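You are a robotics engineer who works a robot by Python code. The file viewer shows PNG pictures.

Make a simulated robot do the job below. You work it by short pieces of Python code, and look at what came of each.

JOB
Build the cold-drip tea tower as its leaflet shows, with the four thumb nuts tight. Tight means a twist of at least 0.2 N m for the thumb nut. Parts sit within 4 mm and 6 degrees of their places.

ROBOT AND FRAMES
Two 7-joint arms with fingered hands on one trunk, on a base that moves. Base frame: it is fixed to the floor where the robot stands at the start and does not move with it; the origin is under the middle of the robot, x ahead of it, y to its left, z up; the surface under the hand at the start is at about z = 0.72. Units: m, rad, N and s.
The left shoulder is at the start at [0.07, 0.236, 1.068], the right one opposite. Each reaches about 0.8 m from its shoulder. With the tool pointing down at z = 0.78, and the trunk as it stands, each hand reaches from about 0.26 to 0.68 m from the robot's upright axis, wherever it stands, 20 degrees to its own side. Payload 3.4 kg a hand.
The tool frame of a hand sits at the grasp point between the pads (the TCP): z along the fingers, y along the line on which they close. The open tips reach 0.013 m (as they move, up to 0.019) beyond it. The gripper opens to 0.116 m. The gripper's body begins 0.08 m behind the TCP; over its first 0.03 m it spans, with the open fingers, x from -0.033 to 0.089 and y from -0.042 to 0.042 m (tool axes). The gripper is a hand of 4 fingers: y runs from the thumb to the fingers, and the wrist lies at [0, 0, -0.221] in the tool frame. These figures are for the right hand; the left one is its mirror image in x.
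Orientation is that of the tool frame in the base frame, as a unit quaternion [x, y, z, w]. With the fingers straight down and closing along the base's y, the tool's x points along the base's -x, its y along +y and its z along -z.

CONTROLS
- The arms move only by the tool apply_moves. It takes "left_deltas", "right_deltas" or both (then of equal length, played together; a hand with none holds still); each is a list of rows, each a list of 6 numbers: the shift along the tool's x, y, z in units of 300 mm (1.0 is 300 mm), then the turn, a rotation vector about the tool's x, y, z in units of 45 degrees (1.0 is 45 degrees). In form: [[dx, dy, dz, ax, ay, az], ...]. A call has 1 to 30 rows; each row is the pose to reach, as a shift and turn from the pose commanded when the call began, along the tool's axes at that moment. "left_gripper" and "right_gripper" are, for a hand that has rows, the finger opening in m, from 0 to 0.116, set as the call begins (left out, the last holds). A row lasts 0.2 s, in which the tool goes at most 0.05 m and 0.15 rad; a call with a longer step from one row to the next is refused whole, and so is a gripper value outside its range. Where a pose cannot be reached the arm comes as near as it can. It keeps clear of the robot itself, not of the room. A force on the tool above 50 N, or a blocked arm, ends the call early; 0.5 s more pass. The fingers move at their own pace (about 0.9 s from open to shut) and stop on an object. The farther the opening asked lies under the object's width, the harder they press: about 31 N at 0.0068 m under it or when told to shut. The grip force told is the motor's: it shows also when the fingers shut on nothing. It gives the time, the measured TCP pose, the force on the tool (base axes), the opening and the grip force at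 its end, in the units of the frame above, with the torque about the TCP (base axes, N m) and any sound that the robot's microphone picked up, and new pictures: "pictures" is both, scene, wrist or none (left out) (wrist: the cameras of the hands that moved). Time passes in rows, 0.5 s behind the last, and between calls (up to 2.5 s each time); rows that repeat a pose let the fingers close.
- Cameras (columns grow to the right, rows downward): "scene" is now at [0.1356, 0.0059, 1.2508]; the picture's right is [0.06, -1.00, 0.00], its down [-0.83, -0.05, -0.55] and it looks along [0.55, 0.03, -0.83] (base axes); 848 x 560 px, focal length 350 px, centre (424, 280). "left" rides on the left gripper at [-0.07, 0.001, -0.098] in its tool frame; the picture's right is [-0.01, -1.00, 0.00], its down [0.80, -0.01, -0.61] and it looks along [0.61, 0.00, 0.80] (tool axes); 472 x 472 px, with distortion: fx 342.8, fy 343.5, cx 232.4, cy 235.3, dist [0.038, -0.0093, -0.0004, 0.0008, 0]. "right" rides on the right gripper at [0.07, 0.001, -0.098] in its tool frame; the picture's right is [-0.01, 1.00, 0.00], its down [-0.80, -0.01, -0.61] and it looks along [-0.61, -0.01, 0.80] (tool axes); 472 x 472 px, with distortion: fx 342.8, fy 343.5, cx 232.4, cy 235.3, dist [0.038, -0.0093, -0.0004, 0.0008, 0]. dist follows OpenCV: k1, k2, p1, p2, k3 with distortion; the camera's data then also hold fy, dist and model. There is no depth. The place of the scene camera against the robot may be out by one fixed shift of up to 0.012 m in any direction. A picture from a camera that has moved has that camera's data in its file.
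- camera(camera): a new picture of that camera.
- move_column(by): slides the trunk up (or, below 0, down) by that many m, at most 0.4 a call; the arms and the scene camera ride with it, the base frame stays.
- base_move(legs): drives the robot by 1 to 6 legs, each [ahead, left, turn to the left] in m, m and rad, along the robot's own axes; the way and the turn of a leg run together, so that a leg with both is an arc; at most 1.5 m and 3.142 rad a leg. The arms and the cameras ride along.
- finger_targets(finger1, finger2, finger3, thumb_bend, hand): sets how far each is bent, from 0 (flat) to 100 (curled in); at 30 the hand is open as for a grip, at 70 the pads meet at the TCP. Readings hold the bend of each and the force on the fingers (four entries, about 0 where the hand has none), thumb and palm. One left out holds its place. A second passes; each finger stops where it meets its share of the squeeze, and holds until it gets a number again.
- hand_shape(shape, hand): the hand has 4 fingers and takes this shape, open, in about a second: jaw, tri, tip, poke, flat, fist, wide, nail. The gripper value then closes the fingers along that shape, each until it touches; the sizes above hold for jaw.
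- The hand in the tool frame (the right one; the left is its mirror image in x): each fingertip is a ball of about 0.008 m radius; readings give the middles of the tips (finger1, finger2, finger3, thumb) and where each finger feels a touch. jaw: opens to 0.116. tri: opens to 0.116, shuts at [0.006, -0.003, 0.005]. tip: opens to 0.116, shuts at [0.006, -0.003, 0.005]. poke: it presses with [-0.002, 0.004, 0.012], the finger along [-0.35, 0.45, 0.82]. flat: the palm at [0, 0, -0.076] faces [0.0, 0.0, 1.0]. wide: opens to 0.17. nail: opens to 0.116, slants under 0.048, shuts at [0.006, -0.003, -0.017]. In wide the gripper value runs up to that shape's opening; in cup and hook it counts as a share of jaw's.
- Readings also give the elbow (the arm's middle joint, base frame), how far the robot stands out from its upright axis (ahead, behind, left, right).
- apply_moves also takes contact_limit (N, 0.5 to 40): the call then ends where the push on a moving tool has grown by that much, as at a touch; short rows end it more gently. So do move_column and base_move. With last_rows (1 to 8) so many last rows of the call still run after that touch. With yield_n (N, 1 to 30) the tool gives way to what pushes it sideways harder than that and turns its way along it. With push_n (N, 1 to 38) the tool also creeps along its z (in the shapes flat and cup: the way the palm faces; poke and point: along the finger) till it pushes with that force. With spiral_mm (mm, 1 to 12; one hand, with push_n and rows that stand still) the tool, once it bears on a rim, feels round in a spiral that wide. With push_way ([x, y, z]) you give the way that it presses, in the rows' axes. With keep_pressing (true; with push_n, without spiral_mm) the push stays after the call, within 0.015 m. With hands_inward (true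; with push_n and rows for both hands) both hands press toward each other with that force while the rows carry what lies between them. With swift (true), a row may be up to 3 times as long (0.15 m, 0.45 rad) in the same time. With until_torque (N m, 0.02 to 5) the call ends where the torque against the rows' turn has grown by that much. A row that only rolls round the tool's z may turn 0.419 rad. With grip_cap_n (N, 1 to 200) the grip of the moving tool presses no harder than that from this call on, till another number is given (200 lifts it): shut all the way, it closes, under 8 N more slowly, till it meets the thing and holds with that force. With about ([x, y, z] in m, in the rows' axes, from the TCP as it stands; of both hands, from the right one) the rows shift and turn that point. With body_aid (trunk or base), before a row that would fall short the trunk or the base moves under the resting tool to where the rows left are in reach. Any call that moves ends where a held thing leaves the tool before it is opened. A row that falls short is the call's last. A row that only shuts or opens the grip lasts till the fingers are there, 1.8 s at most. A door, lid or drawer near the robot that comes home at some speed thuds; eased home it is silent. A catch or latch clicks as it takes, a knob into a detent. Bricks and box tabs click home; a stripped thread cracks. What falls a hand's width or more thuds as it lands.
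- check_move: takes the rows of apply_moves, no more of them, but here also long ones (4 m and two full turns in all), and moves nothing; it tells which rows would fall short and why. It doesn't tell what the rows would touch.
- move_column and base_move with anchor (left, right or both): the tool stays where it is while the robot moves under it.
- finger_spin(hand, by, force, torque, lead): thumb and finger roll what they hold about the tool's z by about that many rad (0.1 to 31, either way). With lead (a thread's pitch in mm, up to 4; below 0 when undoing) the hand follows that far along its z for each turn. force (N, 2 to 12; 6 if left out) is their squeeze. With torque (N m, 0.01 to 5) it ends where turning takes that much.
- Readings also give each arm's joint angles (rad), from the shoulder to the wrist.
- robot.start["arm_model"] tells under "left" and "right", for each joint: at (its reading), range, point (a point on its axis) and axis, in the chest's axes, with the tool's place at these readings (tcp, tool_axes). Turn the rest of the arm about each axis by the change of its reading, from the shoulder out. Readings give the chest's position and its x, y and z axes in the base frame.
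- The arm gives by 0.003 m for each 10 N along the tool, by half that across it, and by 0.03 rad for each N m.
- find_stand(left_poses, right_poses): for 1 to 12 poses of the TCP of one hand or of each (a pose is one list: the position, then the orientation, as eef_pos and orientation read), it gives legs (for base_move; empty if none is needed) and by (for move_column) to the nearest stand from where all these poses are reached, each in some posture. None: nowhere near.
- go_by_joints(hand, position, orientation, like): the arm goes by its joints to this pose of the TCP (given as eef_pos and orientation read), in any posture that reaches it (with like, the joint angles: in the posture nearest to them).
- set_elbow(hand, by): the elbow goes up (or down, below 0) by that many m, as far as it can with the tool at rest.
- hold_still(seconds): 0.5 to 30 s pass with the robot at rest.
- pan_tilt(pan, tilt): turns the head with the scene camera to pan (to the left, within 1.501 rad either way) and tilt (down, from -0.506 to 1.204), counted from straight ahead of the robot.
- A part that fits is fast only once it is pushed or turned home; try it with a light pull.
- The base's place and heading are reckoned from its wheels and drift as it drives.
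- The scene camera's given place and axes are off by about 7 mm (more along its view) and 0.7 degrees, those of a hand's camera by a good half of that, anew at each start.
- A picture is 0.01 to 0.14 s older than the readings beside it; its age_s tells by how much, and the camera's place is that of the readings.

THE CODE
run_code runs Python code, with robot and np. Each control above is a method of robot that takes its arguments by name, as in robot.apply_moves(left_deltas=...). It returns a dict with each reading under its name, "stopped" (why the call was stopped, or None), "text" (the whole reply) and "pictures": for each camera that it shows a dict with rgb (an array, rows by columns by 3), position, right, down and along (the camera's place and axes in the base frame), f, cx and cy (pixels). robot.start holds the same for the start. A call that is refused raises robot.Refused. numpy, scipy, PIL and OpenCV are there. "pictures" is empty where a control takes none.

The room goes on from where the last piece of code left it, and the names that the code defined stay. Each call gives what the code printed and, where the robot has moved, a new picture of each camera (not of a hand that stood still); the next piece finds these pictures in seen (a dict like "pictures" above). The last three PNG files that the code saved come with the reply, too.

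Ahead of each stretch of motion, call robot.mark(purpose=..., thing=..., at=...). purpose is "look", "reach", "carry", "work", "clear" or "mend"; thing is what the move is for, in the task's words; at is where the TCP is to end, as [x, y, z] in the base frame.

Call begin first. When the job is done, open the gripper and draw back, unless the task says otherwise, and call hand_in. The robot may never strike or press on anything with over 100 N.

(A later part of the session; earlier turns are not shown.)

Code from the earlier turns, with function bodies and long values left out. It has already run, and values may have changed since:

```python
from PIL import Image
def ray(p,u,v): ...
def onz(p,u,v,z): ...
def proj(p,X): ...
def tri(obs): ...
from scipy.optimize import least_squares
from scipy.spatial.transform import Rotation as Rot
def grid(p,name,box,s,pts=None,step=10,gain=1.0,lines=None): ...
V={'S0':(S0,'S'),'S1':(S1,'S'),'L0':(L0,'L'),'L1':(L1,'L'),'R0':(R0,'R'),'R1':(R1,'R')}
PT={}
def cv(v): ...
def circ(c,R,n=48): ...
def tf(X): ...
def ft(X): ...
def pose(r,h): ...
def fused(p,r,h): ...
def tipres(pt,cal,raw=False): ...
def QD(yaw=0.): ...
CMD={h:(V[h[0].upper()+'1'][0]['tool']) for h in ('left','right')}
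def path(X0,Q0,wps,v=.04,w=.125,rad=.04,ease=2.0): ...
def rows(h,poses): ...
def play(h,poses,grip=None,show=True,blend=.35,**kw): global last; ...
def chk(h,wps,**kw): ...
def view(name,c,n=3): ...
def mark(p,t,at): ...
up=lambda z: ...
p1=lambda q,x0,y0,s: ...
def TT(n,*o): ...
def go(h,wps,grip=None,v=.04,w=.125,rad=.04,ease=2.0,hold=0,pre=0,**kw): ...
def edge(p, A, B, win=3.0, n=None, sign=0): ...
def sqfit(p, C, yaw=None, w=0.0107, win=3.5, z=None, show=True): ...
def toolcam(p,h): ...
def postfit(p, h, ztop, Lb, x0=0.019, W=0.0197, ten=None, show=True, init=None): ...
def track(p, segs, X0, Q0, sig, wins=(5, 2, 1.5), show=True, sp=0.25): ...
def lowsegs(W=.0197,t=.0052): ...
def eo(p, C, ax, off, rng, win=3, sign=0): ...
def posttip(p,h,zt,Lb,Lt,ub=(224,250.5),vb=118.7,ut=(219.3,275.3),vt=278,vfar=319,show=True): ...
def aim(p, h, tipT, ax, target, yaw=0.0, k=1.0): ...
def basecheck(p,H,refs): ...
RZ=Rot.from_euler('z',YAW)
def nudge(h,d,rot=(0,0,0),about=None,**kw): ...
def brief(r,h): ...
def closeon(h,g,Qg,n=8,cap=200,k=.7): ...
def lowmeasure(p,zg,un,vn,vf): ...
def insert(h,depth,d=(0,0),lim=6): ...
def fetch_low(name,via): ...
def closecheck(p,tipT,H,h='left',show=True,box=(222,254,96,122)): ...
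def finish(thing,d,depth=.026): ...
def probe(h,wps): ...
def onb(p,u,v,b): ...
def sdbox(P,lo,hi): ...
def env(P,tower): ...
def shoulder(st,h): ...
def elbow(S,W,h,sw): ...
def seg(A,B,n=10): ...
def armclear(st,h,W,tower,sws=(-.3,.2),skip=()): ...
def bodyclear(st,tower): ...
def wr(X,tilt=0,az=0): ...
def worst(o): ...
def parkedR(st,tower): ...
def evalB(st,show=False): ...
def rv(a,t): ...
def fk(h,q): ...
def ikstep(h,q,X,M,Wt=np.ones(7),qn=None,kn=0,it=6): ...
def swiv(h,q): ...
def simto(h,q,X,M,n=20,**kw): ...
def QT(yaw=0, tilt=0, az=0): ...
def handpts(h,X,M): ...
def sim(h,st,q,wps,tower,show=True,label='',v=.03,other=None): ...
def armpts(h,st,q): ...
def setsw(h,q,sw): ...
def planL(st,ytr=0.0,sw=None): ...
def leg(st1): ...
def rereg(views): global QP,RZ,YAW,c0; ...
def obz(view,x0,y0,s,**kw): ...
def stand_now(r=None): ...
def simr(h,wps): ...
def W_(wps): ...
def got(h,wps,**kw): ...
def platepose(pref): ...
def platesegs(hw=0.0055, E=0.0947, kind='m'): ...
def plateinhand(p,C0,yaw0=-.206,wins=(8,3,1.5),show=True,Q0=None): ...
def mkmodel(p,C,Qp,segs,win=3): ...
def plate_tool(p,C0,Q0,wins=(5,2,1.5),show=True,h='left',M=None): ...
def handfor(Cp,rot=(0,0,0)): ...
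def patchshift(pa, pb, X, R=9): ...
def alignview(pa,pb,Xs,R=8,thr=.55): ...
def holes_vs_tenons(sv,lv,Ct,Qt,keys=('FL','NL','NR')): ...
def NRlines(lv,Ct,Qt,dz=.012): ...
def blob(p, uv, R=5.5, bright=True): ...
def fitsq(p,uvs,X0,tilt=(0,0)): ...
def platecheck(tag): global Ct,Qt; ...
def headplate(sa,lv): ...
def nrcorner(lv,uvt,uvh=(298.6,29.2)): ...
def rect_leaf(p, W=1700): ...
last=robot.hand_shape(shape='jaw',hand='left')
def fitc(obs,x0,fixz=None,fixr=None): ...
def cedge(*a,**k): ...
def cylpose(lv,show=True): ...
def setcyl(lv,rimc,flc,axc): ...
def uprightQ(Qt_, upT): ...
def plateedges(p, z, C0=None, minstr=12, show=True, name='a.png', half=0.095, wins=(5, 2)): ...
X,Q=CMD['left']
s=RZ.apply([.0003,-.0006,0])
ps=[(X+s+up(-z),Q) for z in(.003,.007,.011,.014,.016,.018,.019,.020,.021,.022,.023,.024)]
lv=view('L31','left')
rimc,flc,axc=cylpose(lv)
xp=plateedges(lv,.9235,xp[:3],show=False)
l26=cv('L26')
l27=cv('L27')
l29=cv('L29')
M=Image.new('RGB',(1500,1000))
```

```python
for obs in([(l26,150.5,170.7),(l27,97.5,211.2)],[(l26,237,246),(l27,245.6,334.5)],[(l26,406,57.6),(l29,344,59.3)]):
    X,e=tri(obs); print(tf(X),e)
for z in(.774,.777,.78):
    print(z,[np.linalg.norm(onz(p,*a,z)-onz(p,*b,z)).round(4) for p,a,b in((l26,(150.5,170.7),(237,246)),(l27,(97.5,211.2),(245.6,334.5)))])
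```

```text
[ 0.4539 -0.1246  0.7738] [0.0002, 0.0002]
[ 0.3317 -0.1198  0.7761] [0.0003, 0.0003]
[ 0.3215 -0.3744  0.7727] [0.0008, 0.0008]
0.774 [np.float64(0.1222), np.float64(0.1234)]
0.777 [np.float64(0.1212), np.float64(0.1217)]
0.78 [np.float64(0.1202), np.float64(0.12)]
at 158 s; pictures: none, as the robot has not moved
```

```python
TOWER={'h':.94,'c':1.03}
PP=np.array([.019,0,.005])
st=stand_now(); oth=armpts('right',st,np.array(last['right_joint angles']))
X,Q=pose(last,'left'); X=tf(X); Q=RZ.inv()*Q
for yw,tl,yw2 in((-4.3,.4,-3.3),(-4.0,.4,-3.3),(-3.6,.4,-3.3),(-3.3,.4,-3.3),(-4.0,.3,-3.3),(-4.3,.3,-3.6)):
    print(yw,tl,yw2); q=np.array(last['left_joint angles'])
    Qg=QT(yw,tl,yw); g=np.array([.166,.239,.80])-Qg.apply(PP); Qp=QT(yw2,tl,yw2); p=np.array([0,0,1.02])-Qp.apply(PP)
    q=sim('left',st,q,[(X+up(.06)+[.01,0,0],Q),([.13,.16,1.05],QT((yw-2.6)/2,.45,(yw-2.6)/2)),(g+up(.1),Qg),(g,Qg)],TOWER,label=' pick',other=oth)
    q=sim('left',st,q,[(g+up(.2),Qg),([.11,.12,1.13],QT((yw+yw2)/2,tl,(yw+yw2)/2)),(p+up(.11),Qp),(p,Qp)],TOWER,label=' put',other=oth)
grid(lv,'a.png',(285,345,365,435),10,step=10,gain=1.4)
grid(cv('S26'),'b.png',(290,312,335,360),18,step=5,gain=1.4)
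```

```text
-4.3 0.4 -3.3
 pick err 0.000 jl 0.05 sw 0.29 E [0.12 0.4  1.21] q [ 0.77  1.29 -1.58  1.89  1.13 -1.32 -1.39] {'micro': 0.052, 'uposts': 0.048}
 put err 0.000 jl 0.01 sw -0.21 E [0.18 0.27 1.21] q [ 1.2   0.82 -1.39  2.31  1.7  -1.54  0.33] {'micro': 0.052, 'uposts': 0.051, 'glass': 0.058}
-4.0 0.4 -3.3
 pick err 0.000 jl 0.05 sw 0.31 E [0.12 0.4  1.21] q [ 0.77  1.3  -1.56  1.83  1.27 -1.28 -1.21] {'micro': 0.052, 'uposts': 0.052}
 put err 0.000 jl 0.06 sw -0.21 E [0.18 0.27 1.21] q [ 1.19  0.82 -1.38  2.31  1.7  -1.54  0.33] {'micro': 0.052, 'uposts': 0.055, 'glass': 0.058}
-3.6 0.4 -3.3
 pick err 0.000 jl 0.05 sw 0.36 E [0.12 0.41 1.22] q [ 0.77  1.34 -1.56  1.78  1.45 -1.2  -0.98] {'micro': 0.05}
 put err 0.000 jl 0.12 sw -0.22 E [0.18 0.27 1.21] q [ 1.18  0.82 -1.37  2.31  1.7  -1.55  0.34] {'micro': 0.05, 'glass': 0.058}
-3.3 0.4 -3.3
 pick err 0.000 jl 0.04 sw 0.41 E [0.11 0.42 1.23] q [ 0.77  1.38 -1.57  1.76  1.57 -1.11 -0.81] {'micro': 0.049}
 put err 0.000 jl 0.17 sw -0.23 E [0.18 0.27 1.21] q [ 1.16  0.82 -1.35  2.31  1.69 -1.56  0.34] {'micro': 0.049, 'glass': 0.058}
-4.0 0.3 -3.3
 pick err 0.000 jl 0.05 sw 0.36 E [0.11 0.42 1.22] q [ 0.76  1.38 -1.58  1.91  1.22 -1.16 -1.18] {'micro': 0.048, 'uposts': 0.041}
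 put err 0.000 jl 0.10 sw -0.22 E [0.18 0.26 1.21] q [ 1.2   0.8  -1.39  2.36  1.61 -1.57  0.42] {'micro': 0.048, 'uposts': 0.043, 'glass': 0.06}
-4.3 0.3 -3.6
 pick err 0.000 jl 0.05 sw 0.34 E [0.11 0.42 1.22] q [ 0.75  1.37 -1.59  1.95  1.1  -1.2  -1.38] {'micro': 0.048, 'uposts': 0.035}
 put err 0.000 jl 0.03 sw -0.23 E [0.18 0.25 1.21] q [ 1.21  0.74 -1.4   2.32  1.63 -1.65  0.16] {'micro': 0.048, 'uposts': 0.037, 'glass': 0.06}
at 158 s; pictures: a.png, b.png
```

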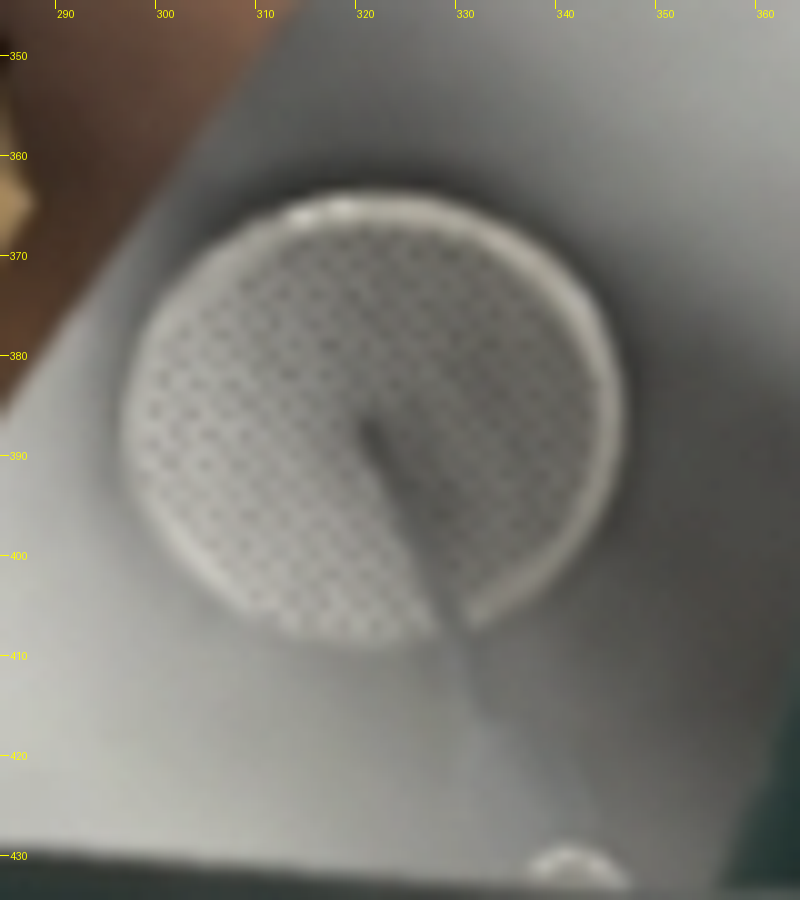

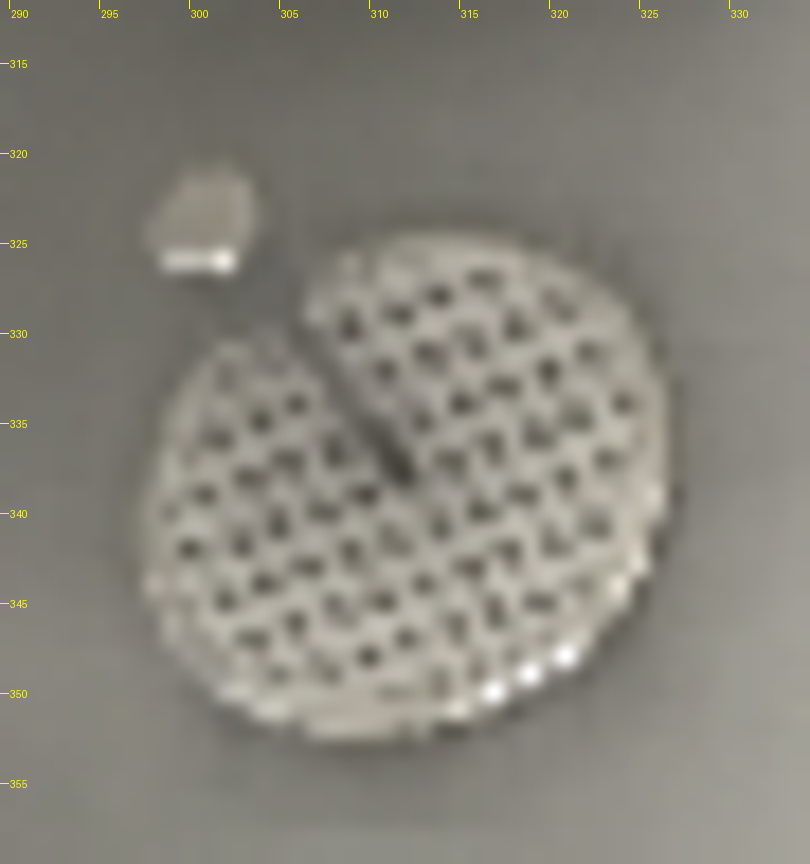

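```python
X,Q=CMD['left']
mark('clear','glass cylinder',X+up(.06))
r=play('left',[(X,Q)]*3,grip=.112,blend=0)
lv=view('L32','left'); rimc,flc,axc=cylpose(lv); CYL=tf(rimc)
xp=plateedges(lv,.9235,xp[:3],show=False); print(xp[:2]-tf(flc)[:2])
Qg=QT(-3.4,.4,-3.4); fk_=np.array([.1658,.2386,.802]); g=fk_-Qg.apply(PP)
mark('reach','mesh filter',ft(g))
Xt=tf(X)
r=got('left',[(Xt+up(.055)+[.015,.008,0],RZ.inv()*Q),([.13,.15,1.06],QT(-3.1,.42,-3.1)),(g+up(.12),Qg),(g+up(.045),Qg)],v=.036,ease=2)
lv=view('L33','left'); sv=view('S33','scene')
grid(lv,'a.png',(150,130,330,310),5,step=10,gain=1.4,pts=np.vstack([proj(lv,circ(PT['fk'],.006,12)),proj(lv,circ(PT['fs'],.032,24))]))
```

```text
left t 159.8 tab [0.0005 0.0048 1.0079] lean [-0.377 -0.231] yaw -2.603 F [-0.2, 0.5, 0.3] T [-0.01, -0.01, 0.0] gap 0.1114 ff [0.0, 0.1, 0.0, 0.1, 0.0, 0.0]
   q [1.058, 1.119, -1.363, 2.447, 1.532, -1.222, 0.827] elbow(tab) [0.153 0.351 1.217] chest [0.12, 0.1171, 1.2824]
rim tool [-0.0123  0.0004 -0.0156] tab [-0.003   0.0021  1.027 ] med 0.02
floor tool [0.0297 0.0002 0.0685] tab [-0.0026  0.0024  0.933 ] med 0.03
axis [-0.0045 -0.0028  1.    ]
plate [-0.0031  0.0016  0.0042 -0.    ] good per side [10, 8, 10, 5] of 38
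[-0.0005 -0.0007]
left t 163.9 tab [0.1502 0.2432 0.8569] lean [-0.381  0.1  ] yaw 2.888 F [-1.4, 1.0, 0.2] T [-0.02, 0.0, 0.02] gap 0.1114 ff [0.0, 0.0, 0.0, 0.0, 0.0, 0.0]
   q [0.744, 1.463, -1.429, 1.892, 1.553, -1.243, -0.836] elbow(tab) [0.104 0.432 1.243] chest [0.1196, 0.1177, 1.2823]
at 164 s; pictures: scene, left, a.png
```

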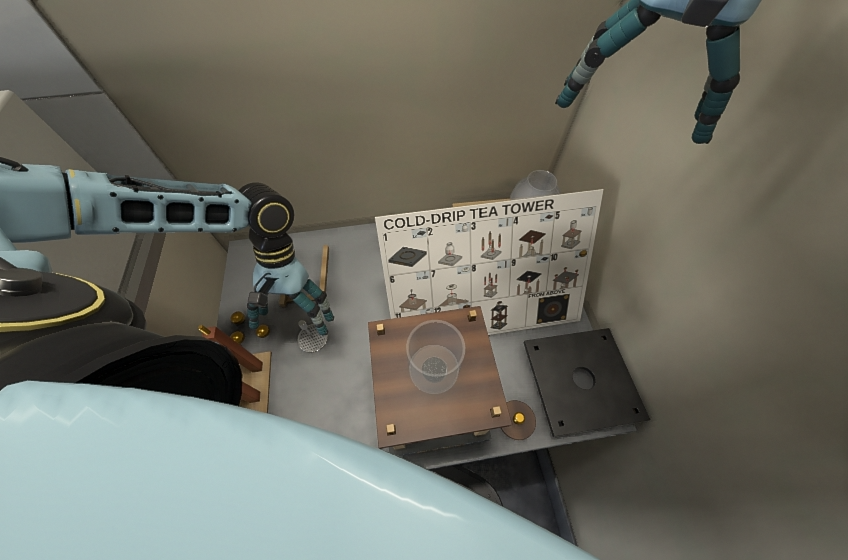

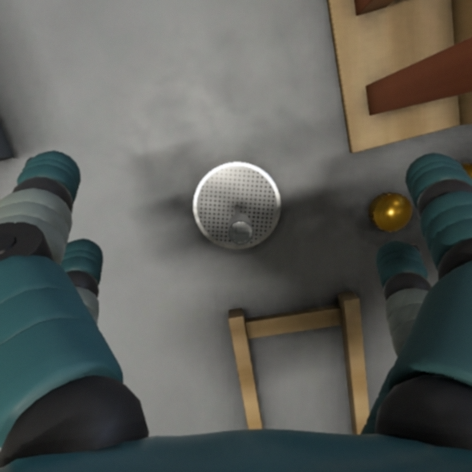

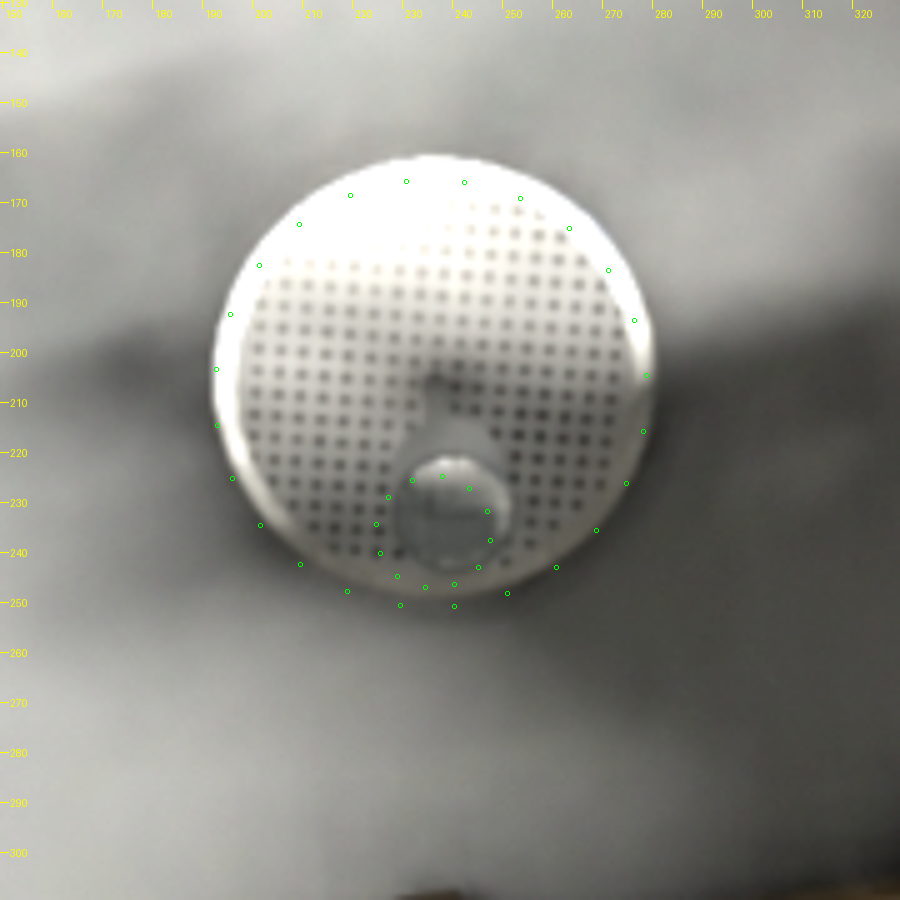

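```python
c=onz(lv,236.5,205,.727); ed=cedge(lv,c,.0328,2.5,-1); xd=fitc([(lv,ed)],[*c,.033],fixz=.727)
for z in(.80,.803,.806,.809):
    k=onz(lv,239.8,232.5,z); print(z,tf(k),np.linalg.norm(onz(lv,239.8+12,232.5,z)-k))
print(tri([(lv,239.8,232.5),(cv('S26'),300.8,323.4)]), tf(tri([(lv,239.8,232.5),(cv('S26'),300.8,323.4)])[0]))
print(tf(tri([(lv,239.8,232.5),(cv('L30'),330.5,403.5)])[0]))
grid(lv,'a.png',(215,195,265,255),16,step=5,gain=1.7)
print(tf(lv['position']))
```

```text
circle [0.1642 0.2411 0.727 ] R 0.0325 rms 0.11 26
0.8 [0.1659 0.2407 0.8   ] 0.0064278083359130935
0.803 [0.1652 0.2408 0.803 ] 0.006319561724903609
0.806 [0.1644 0.2409 0.806 ] 0.006211315113894165
0.809 [0.1637 0.241  0.809 ] 0.006103068502884722
(array([0.5737, 0.22  , 0.8045]), [0.0012, 0.0012]) [0.1658 0.2402 0.8045]
[0.1641 0.2409 0.8074]
[0.1217 0.2455 0.9781]
at 164 s; pictures: a.png
```

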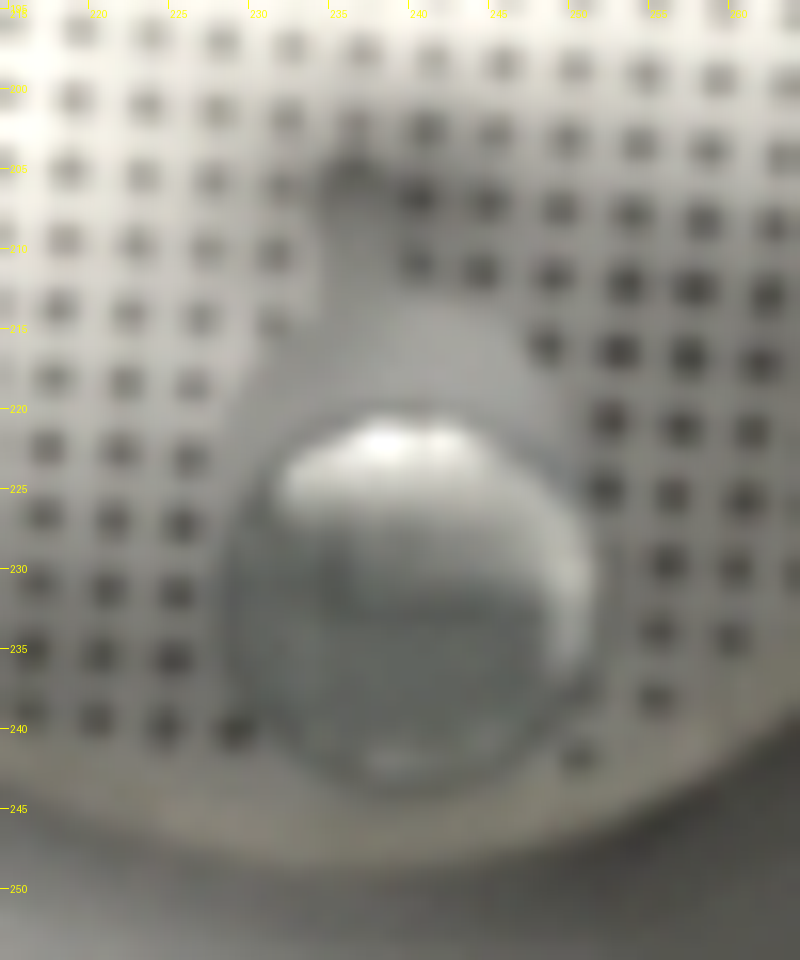

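```python
def aim(h,Xt,Qt_,k=.7):
    # command that should land the measured pose on the table-frame target, allowing for the present servo offset
    X,Q=pose(last,h); Xc,Qc=CMD[h]; return (ft(Xt)+k*(Xc-X), Rot.from_rotvec(k*(Qc*Q.inv()).as_rotvec())*RZ*Qt_)
FK=np.array([.1643,.2410,.8012]); g=FK-Qg.apply(PP)
r=go('left',[aim('left',g,Qg)],v=.014,ease=1.5,contact_limit=None) if False else go('left',[aim('left',g,Qg)],v=.014,ease=1.5)
lv=view('L34','left'); X,Q=lv['tool']
print('pinch pt',tf(X+Q.apply(PP)))
c=ft([.1642,.2411,.727]); ed=cedge(lv,c,.0325,3,-1); xd=fitc([(lv,ed)],[*c,.033],fixr=.0325)
grid(lv,'a.png',(160,150,320,310),6,step=10,gain=1.5,pts=np.vstack([proj(lv,circ(ft([*FK[:2],.806]),.0064,12)),proj(lv,X+Q.apply(PP))]))
```

```text
left t 165.4 tab [0.1509 0.2441 0.8144] lean [-0.376  0.101] yaw 2.878 F [0.0, -0.7, -0.1] T [0.03, -0.02, 0.01] gap 0.1114 ff [0.0, 0.0, 0.0, 0.0, 0.0, 0.0]
   q [0.768, 1.368, -1.552, 1.777, 1.524, -1.148, -0.86] elbow(tab) [0.114 0.415 1.226] chest [0.1213, 0.118, 1.2841]
pinch pt [0.1654 0.2398 0.8024]
circle [0.1651 0.2412 0.7269] R 0.0325 rms 0.08 26
at 165 s; pictures: scene, left, a.png
```

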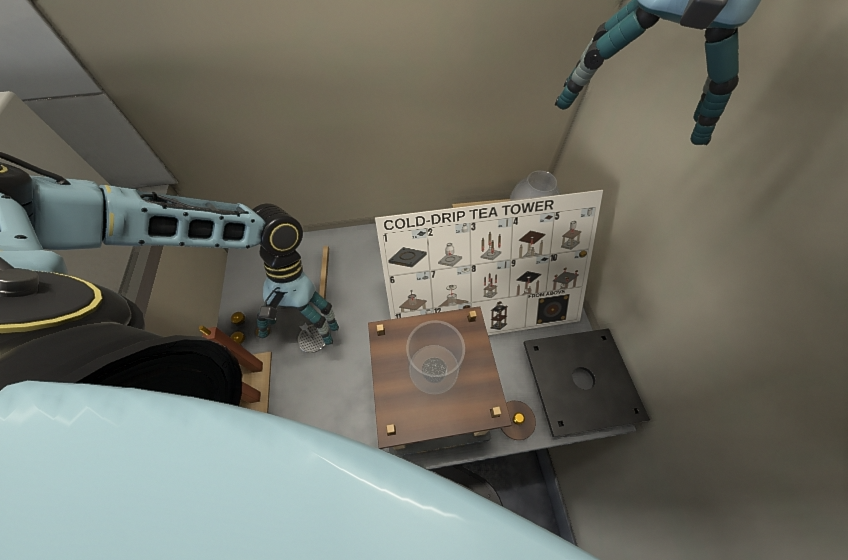

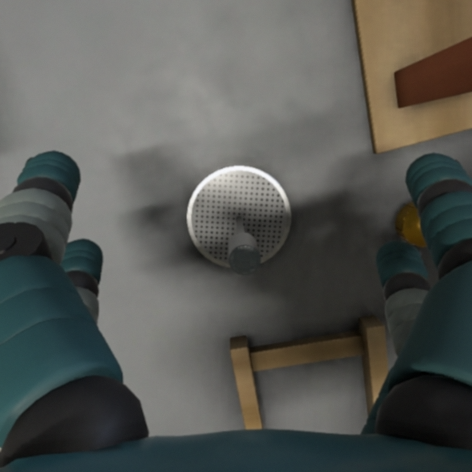

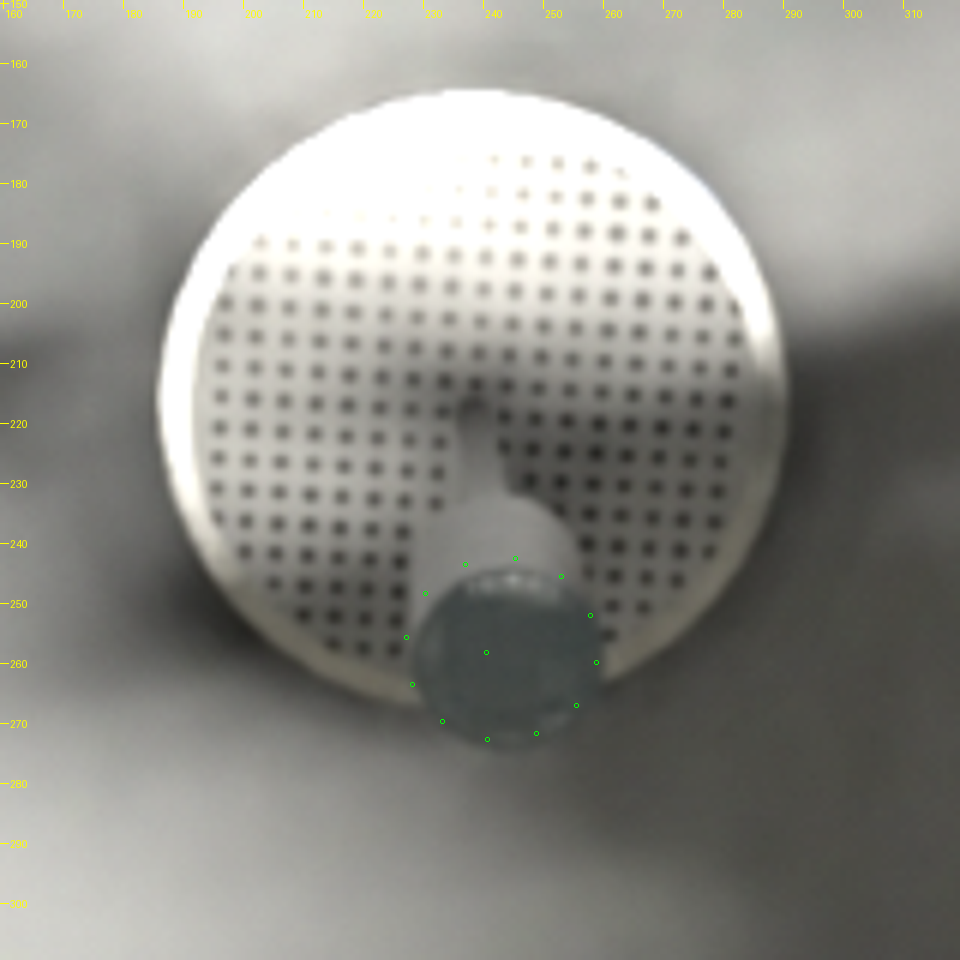

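```python
last=robot.finger_targets(finger2=72,finger3=72,hand='left'); brief(last,'left'); print(last['left_bend'], last['left_fingertips'])
lv=view('L35','left'); sv=view('S35','scene')
grid(sv,'a.png',(240,260,350,360),9,step=10,gain=1.5)
```

```text
left t 166.7 tab [0.1508 0.2441 0.8146] lean [-0.375  0.101] yaw 2.878 F [-0.4, -0.1, 0.2] T [0.02, -0.02, 0.01] gap 0.1136 ff [0.1, 0.0, 0.0, 0.0, 0.1, 0.0]
   q [0.766, 1.368, -1.55, 1.778, 1.522, -1.147, -0.86] elbow(tab) [0.114 0.415 1.226] chest [0.1212, 0.118, 1.2841]
[31.0, 51.0, 52.0, 31.0] [[-0.0191, 0.0643, 0.0049], [0.019, 0.0339, 0.0089], [0.0191, -0.0332, 0.0094], [-0.0185, -0.0642, 0.0053]]
at 167 s; pictures: scene, a.png
```

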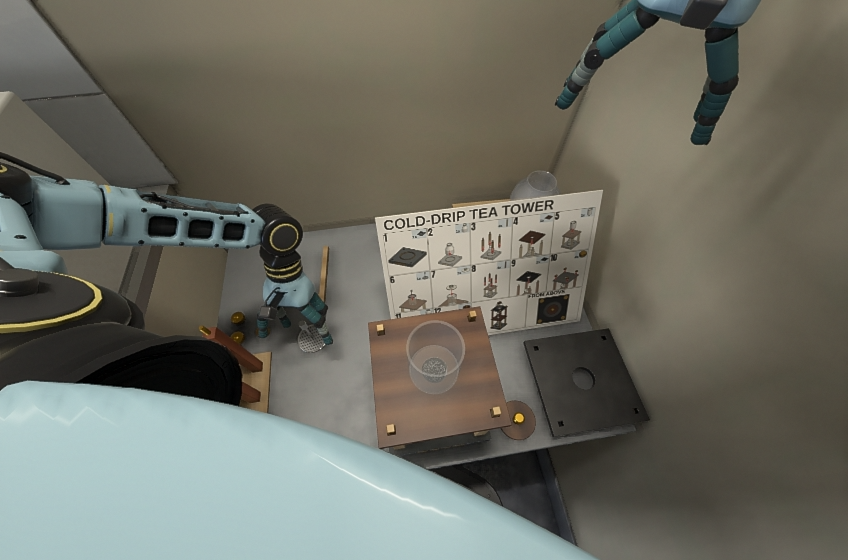

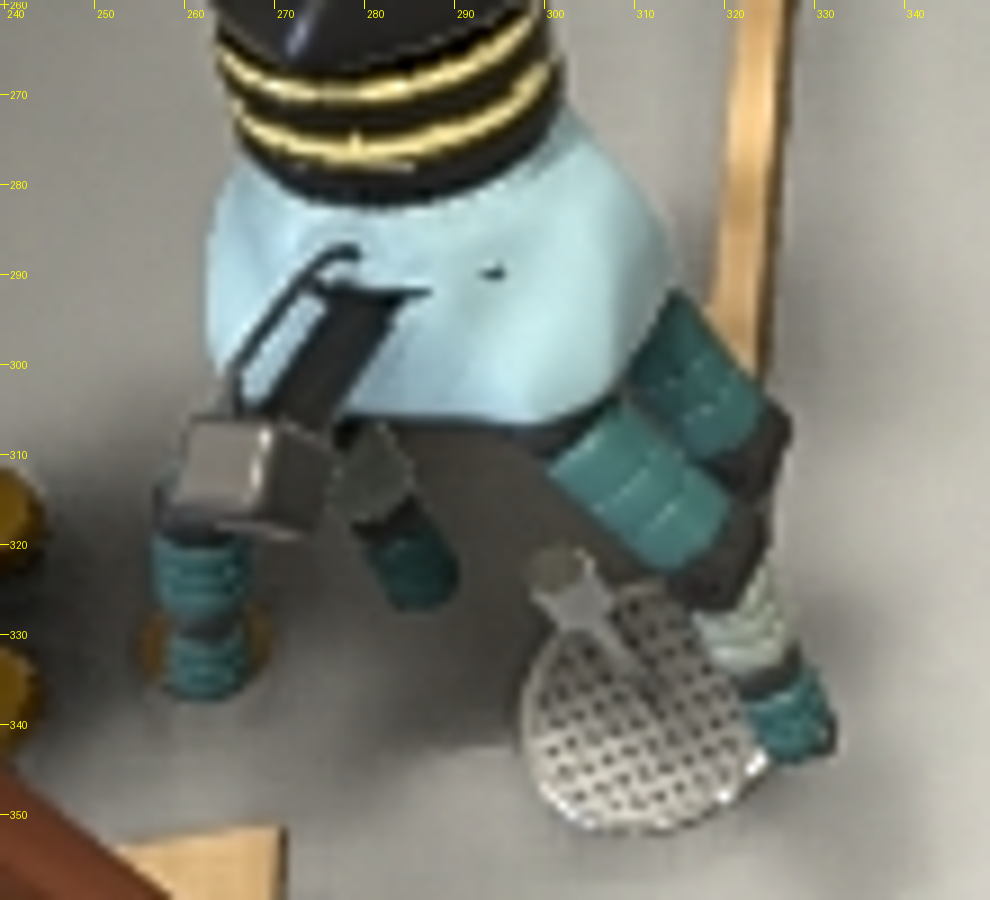

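```python
last=robot.hold_still(seconds=1.5); brief(last,'left'); print(last['left_bend'], last['left_fingertips'])
lv=view('L35','left'); grid(lv,'a.png',(60,120,420,400),3,step=20,gain=1.5)
```

```text
left t 168.2 tab [0.1507 0.2441 0.8144] lean [-0.376  0.101] yaw 2.878 F [-0.1, 0.2, -0.4] T [0.0, -0.01, 0.0] gap 0.1136 ff [0.1, 4.2, 4.1, 0.1, 0.0, 0.0]
   q [0.766, 1.368, -1.552, 1.778, 1.524, -1.147, -0.86] elbow(tab) [0.114 0.415 1.226] chest [0.1213, 0.118, 1.2841]
   | left_touch: [-, [0.0196, 0.0071, 0.0045], [0.0198, -0.0056, 0.005], -]
[31.0, 66.0, 67.0, 31.0] [[-0.0191, 0.0643, 0.0049], [0.0188, 0.013, 0.0049], [0.0193, -0.0121, 0.0056], [-0.0185, -0.0642, 0.0053]]
at 168 s; pictures: scene, a.png
```

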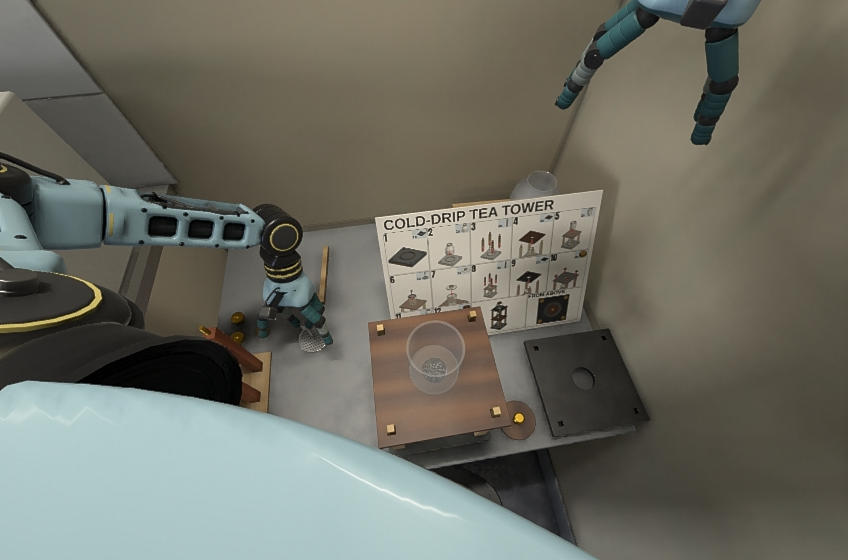

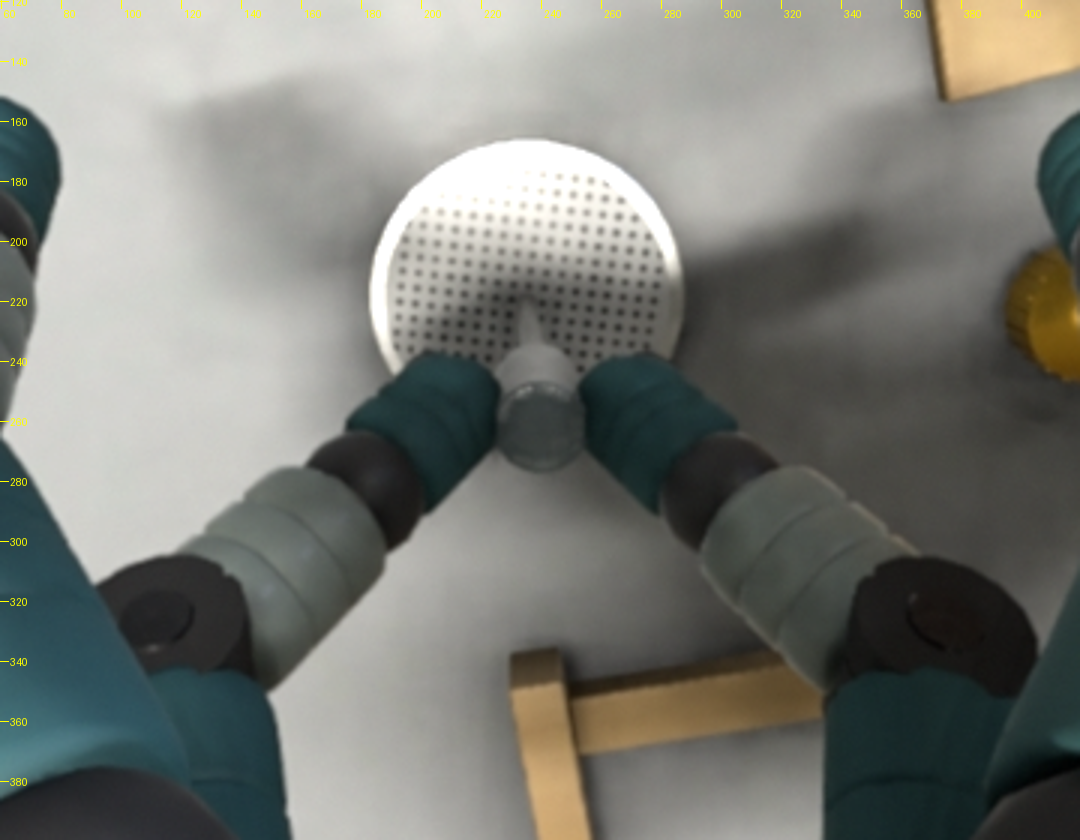

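```python
tc=toolcam(V['L35'][0],'left')
for uv in [(197,238),(176,262),(163,273),(148,275),(141,284),(120,300),(93,315),(305,262),(318,274),(332,277),(360,300),(385,308)]:
    o,d=ray(tc,*uv); P=o+d*(.019-o[0])/d[0]; print(uv,P.round(4))
def discpose(lv,cT,R=.0325,nT=None,sel=None,sg=-1,wins=(5,1.5),show=True):
    X,Q=lv['tool']; c=X+Q.apply(cT); n_=np.array([0,0,1.]) if nT is None else Q.apply(nT); Qc=Rot.align_vectors([n_],[[0,0,1]])[0]*RZ
    for w in wins:
        pts=np.array(cedge(lv,c,R,w,sg,n=36,Qc=Qc,sel=sel)); rays=[ray(lv,u,v) for u,v in pts]
        def res(x): return np.array([np.linalg.norm(o+d*((x-o)@n_)/(d@n_)-x)-R for o,d in rays])*1e3
        s=least_squares(res,c,x_scale=1e-3,loss='cauchy',f_scale=.15); c=s.x
    if show: print('disc tool',Q.inv().apply(c-X).round(4),'tab',tf(c).round(4),'med %.2f'%np.median(np.abs(s.fun)),'in',int((np.abs(s.fun)<.3).sum()),len(pts))
    return c
X,Q=lv['tool']; dT=Q.inv().apply(ft([.1651,.2405,.727])-X); c=discpose(lv,dT); dT=Q.inv().apply(c-X)
mark('carry','mesh filter',ft([-.015,0,1.03]))
X,Q=CMD['left']
tgt=np.array([CYL[0],CYL[1],1.027+.005+.014]); Xh=tgt-Qg.apply(dT); print(Xh)
ps=[(X+up(z),Q) for z in(.002,.008,.02)]+path(X+up(.02),Q,W_([([.15,.235,1.06],Qg),([.09,.14,1.16],Qg),(Xh+up(.02),Qg),(Xh,Qg)]),v=.032,rad=.06,ease=2)
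print(len(ps),robot.check_move(left_deltas=rows('left',ps))['text'][:60])
simr('left',[(tf(x),RZ.inv()*q) for x,q in ps[3::3]])
```

```text
(197, 238) [0.019  0.0189 0.0182]
(176, 262) [0.019  0.0262 0.0024]
(163, 273) [ 0.019   0.0304 -0.004 ]
(148, 275) [ 0.019   0.036  -0.0051]
(141, 284) [ 0.019   0.0377 -0.0099]
(120, 300) [ 0.019   0.0434 -0.0178]
(93, 315) [ 0.019   0.0508 -0.0245]
(305, 262) [ 0.019  -0.0261  0.0029]
(318, 274) [ 0.019 -0.03  -0.004]
(332, 277) [ 0.019  -0.035  -0.0056]
(360, 300) [ 0.019  -0.0423 -0.0171]
(385, 308) [ 0.019  -0.0499 -0.0207]
disc tool [0.0488 0.0009 0.075 ] tab [0.1653 0.2392 0.7263] med 0.07 in 26 35
[-0.0179  0.007   1.1341]
23 every row is in reach
left fingertips at the last pose, as n
sim err 0.000 jl 0.13 sw -0.23 E [0.19 0.25 1.25] q [ 1.38  0.74 -1.15  2.29  2.04 -1.74  0.4 ] {'micro': 0.049}
at 168 s; pictures: scene
```

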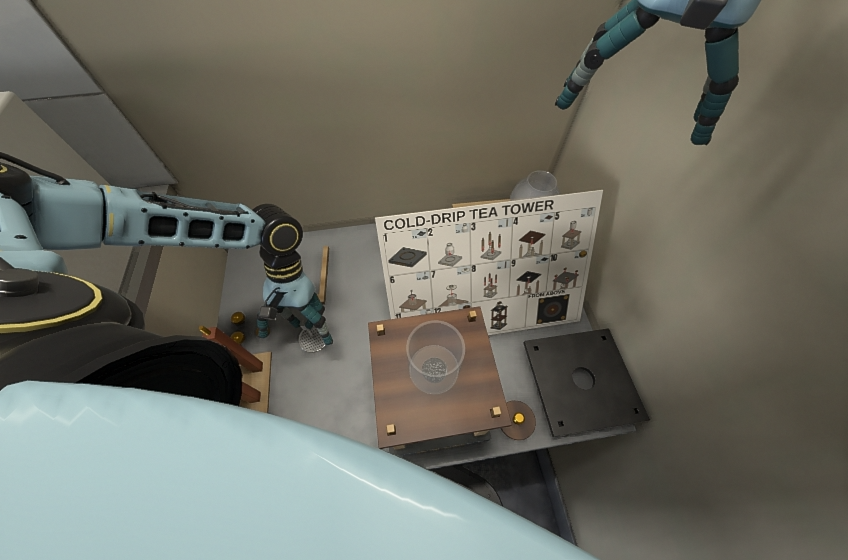

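```python
r=play('left',ps)
lv=view('L36','left'); sv=view('S36','scene')
c=discpose(lv,dT,wins=(8,3,1.5))
grid(lv,'a.png',(150,130,330,310),5.5,step=10,gain=1.3)
grid(sv,'b.png',(380,220,500,400),6,step=10,gain=1.5)
```

```text
left t 173.5 tab [-0.0181  0.0039  1.1352] lean [-0.377  0.1  ] yaw 2.887 F [0.1, -0.3, 0.0] T [0.0, 0.02, 0.0] gap 0.1136 ff [0.0, 4.2, 4.1, 0.0, 0.0, 0.0]
   q [1.386, 0.74, -1.176, 2.281, 2.026, -1.728, 0.391] elbow(tab) [0.189 0.244 1.249] chest [0.1198, 0.1168, 1.2803]
   | left_touch: [-, [0.0196, 0.0069, 0.005], [0.0193, -0.007, 0.0045], -]
disc tool [0.0493 0.0012 0.076 ] tab [-0.0029 -0.0015  1.0461] med 0.18 in 21 34
at 174 s; pictures: scene, left, a.png, b.png
```

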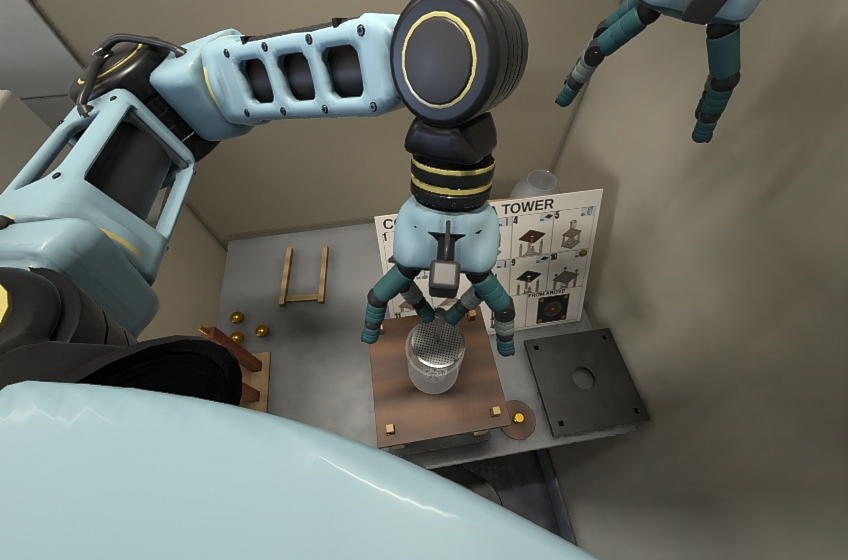

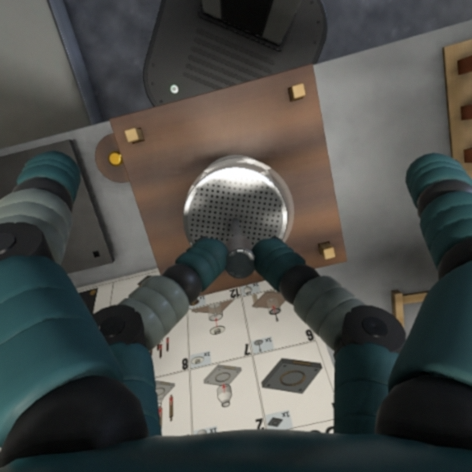

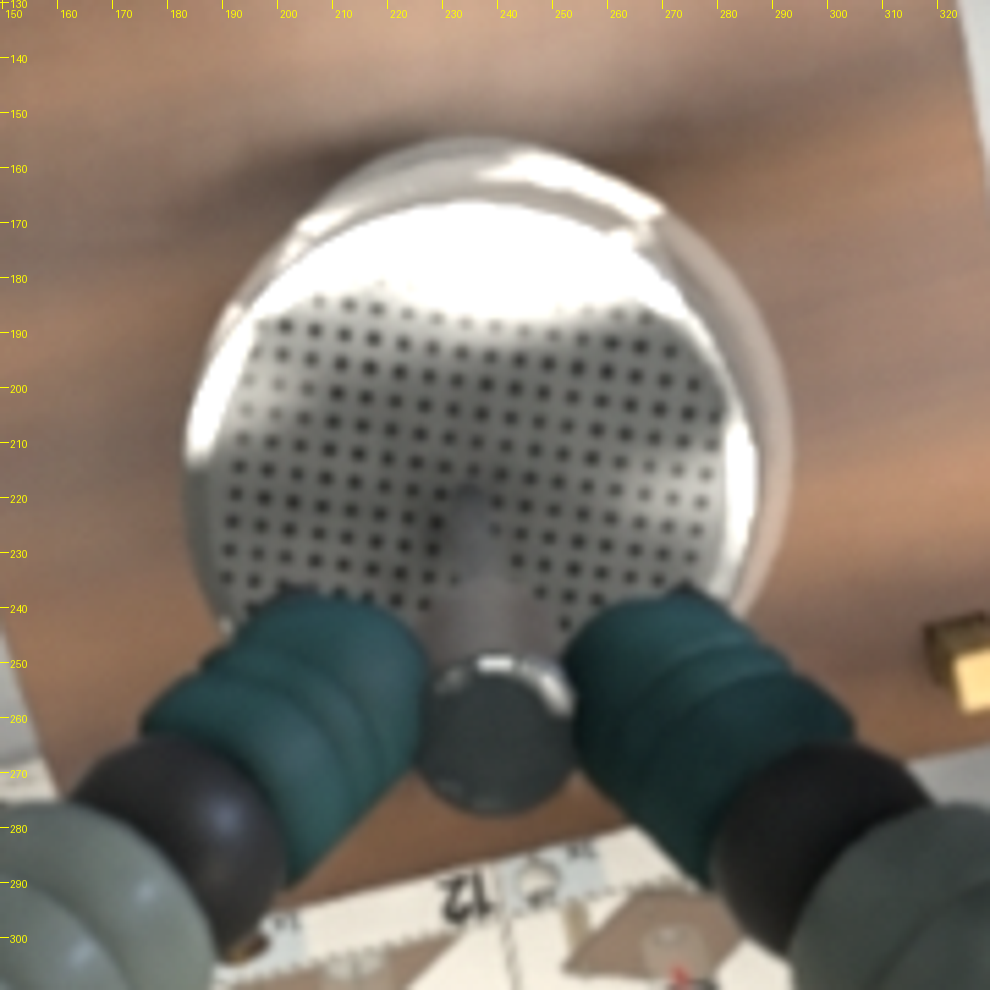

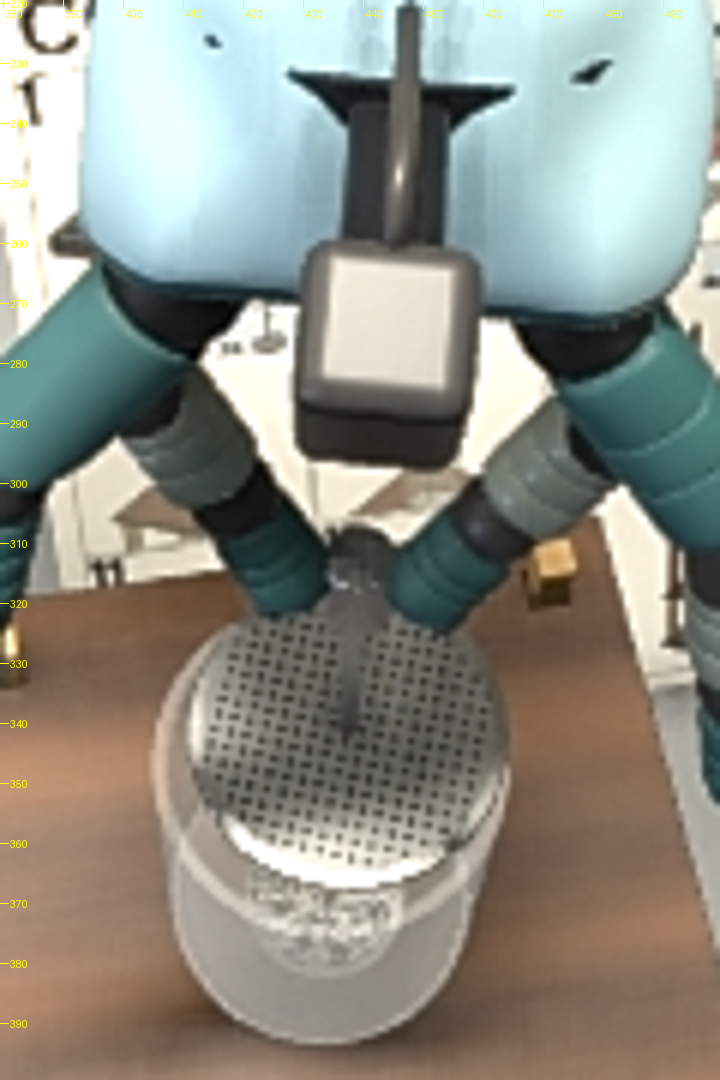

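```python
xp=plateedges(lv,.9235,xp[:3],show=False)
er=cedge(lv,ft([-.003,.002,1.027]),.0372,2.5,-1,n=48); 
fitc([(lv,[(294,213),(291.2,195),(280.5,177.5),(270.3,167.3),(290.3,230),(285,240),(187.3,191.5),(192,183),(203,171.5)])],[*ft([0,0,1.027]),.037],fixz=1.027)
grid(lv,'a.png',(170,145,305,260),8,step=10,gain=1.1,pts=np.vstack([proj(lv,circ(ft([-.003,.002,1.027]),.0370,48)),proj(lv,circ(c,.0325,24))]))
```

```text
plate [-0.0013  0.0002  0.0017 -0.0003] good per side [8, 14, 14, 2] of 48
circle [-0.0018  0.0011  1.027 ] R 0.0376 rms 0.22 11
at 174 s; pictures: a.png
```

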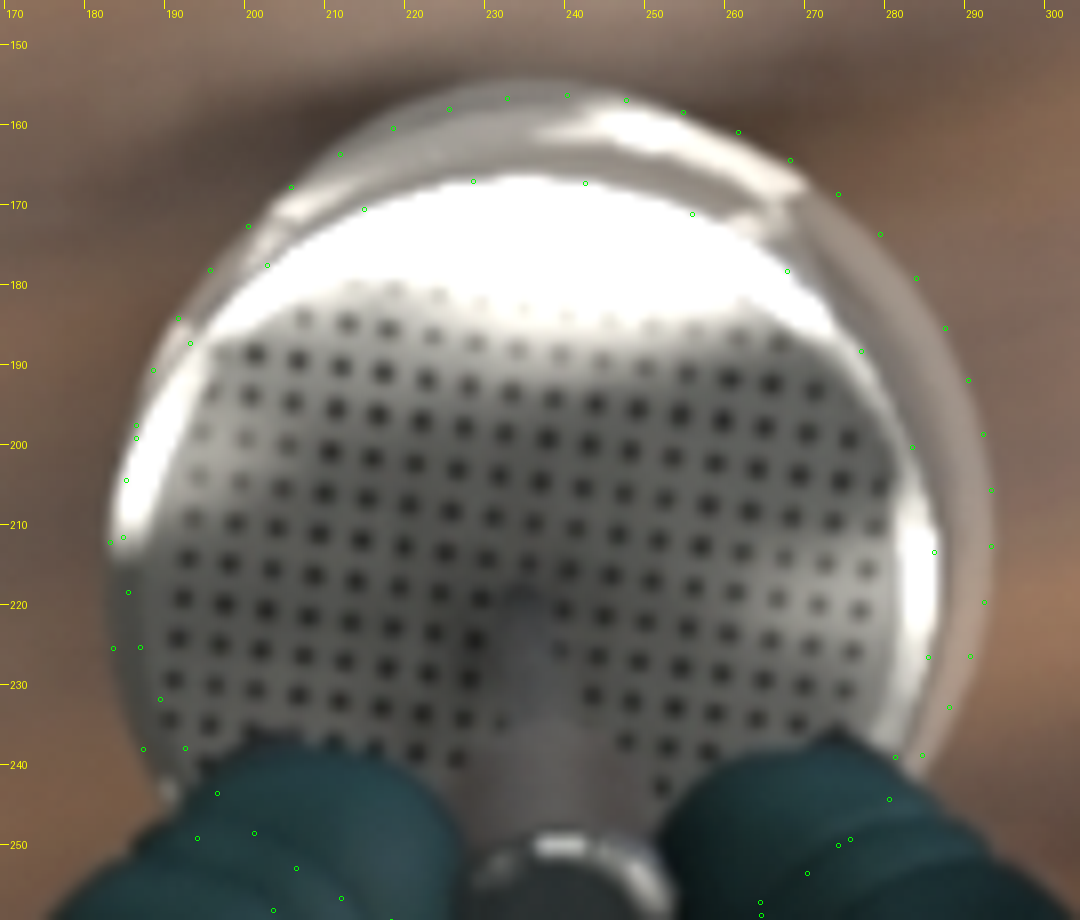

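```python
X,Q=lv['tool']; dT=Q.inv().apply(c-X)
X,Q=CMD['left']; s=RZ.apply([.0012,.0023,0])
r=go('left',[(X+s+up(-.004),Q),(X+s+up(-.0105),Q)],v=.004,ease=0,blend=0)
lv=view('L37','left'); c=discpose(lv,dT,wins=(2,1.5)); xp=plateedges(lv,.9235,xp[:3],show=False)
grid(lv,'a.png',(170,145,305,260),8,step=10,gain=1.1)
```

```text
left t 175.2 tab [-0.0163  0.0085  1.124 ] lean [-0.377  0.1  ] yaw 2.887 F [-0.8, -0.3, -0.6] T [-0.02, 0.0, 0.01] gap 0.1136 ff [0.0, 4.2, 4.1, 0.1, 0.0, 0.0]
   q [1.358, 0.763, -1.192, 2.3, 1.991, -1.712, 0.374] elbow(tab) [0.189 0.247 1.246] chest [0.1198, 0.1168, 1.2803]
   | left_touch: [-, [0.0194, 0.0071, 0.0053], [0.0198, -0.0056, 0.0049], -]
disc tool [0.0507 0.0009 0.0789] tab [-0.0022  0.0035  1.0312] med 0.23 in 19 35
plate [-0.0019  0.0015  0.0018  0.0002] good per side [0, 14, 14, 9] of 48
at 175 s; pictures: scene, left, a.png
```

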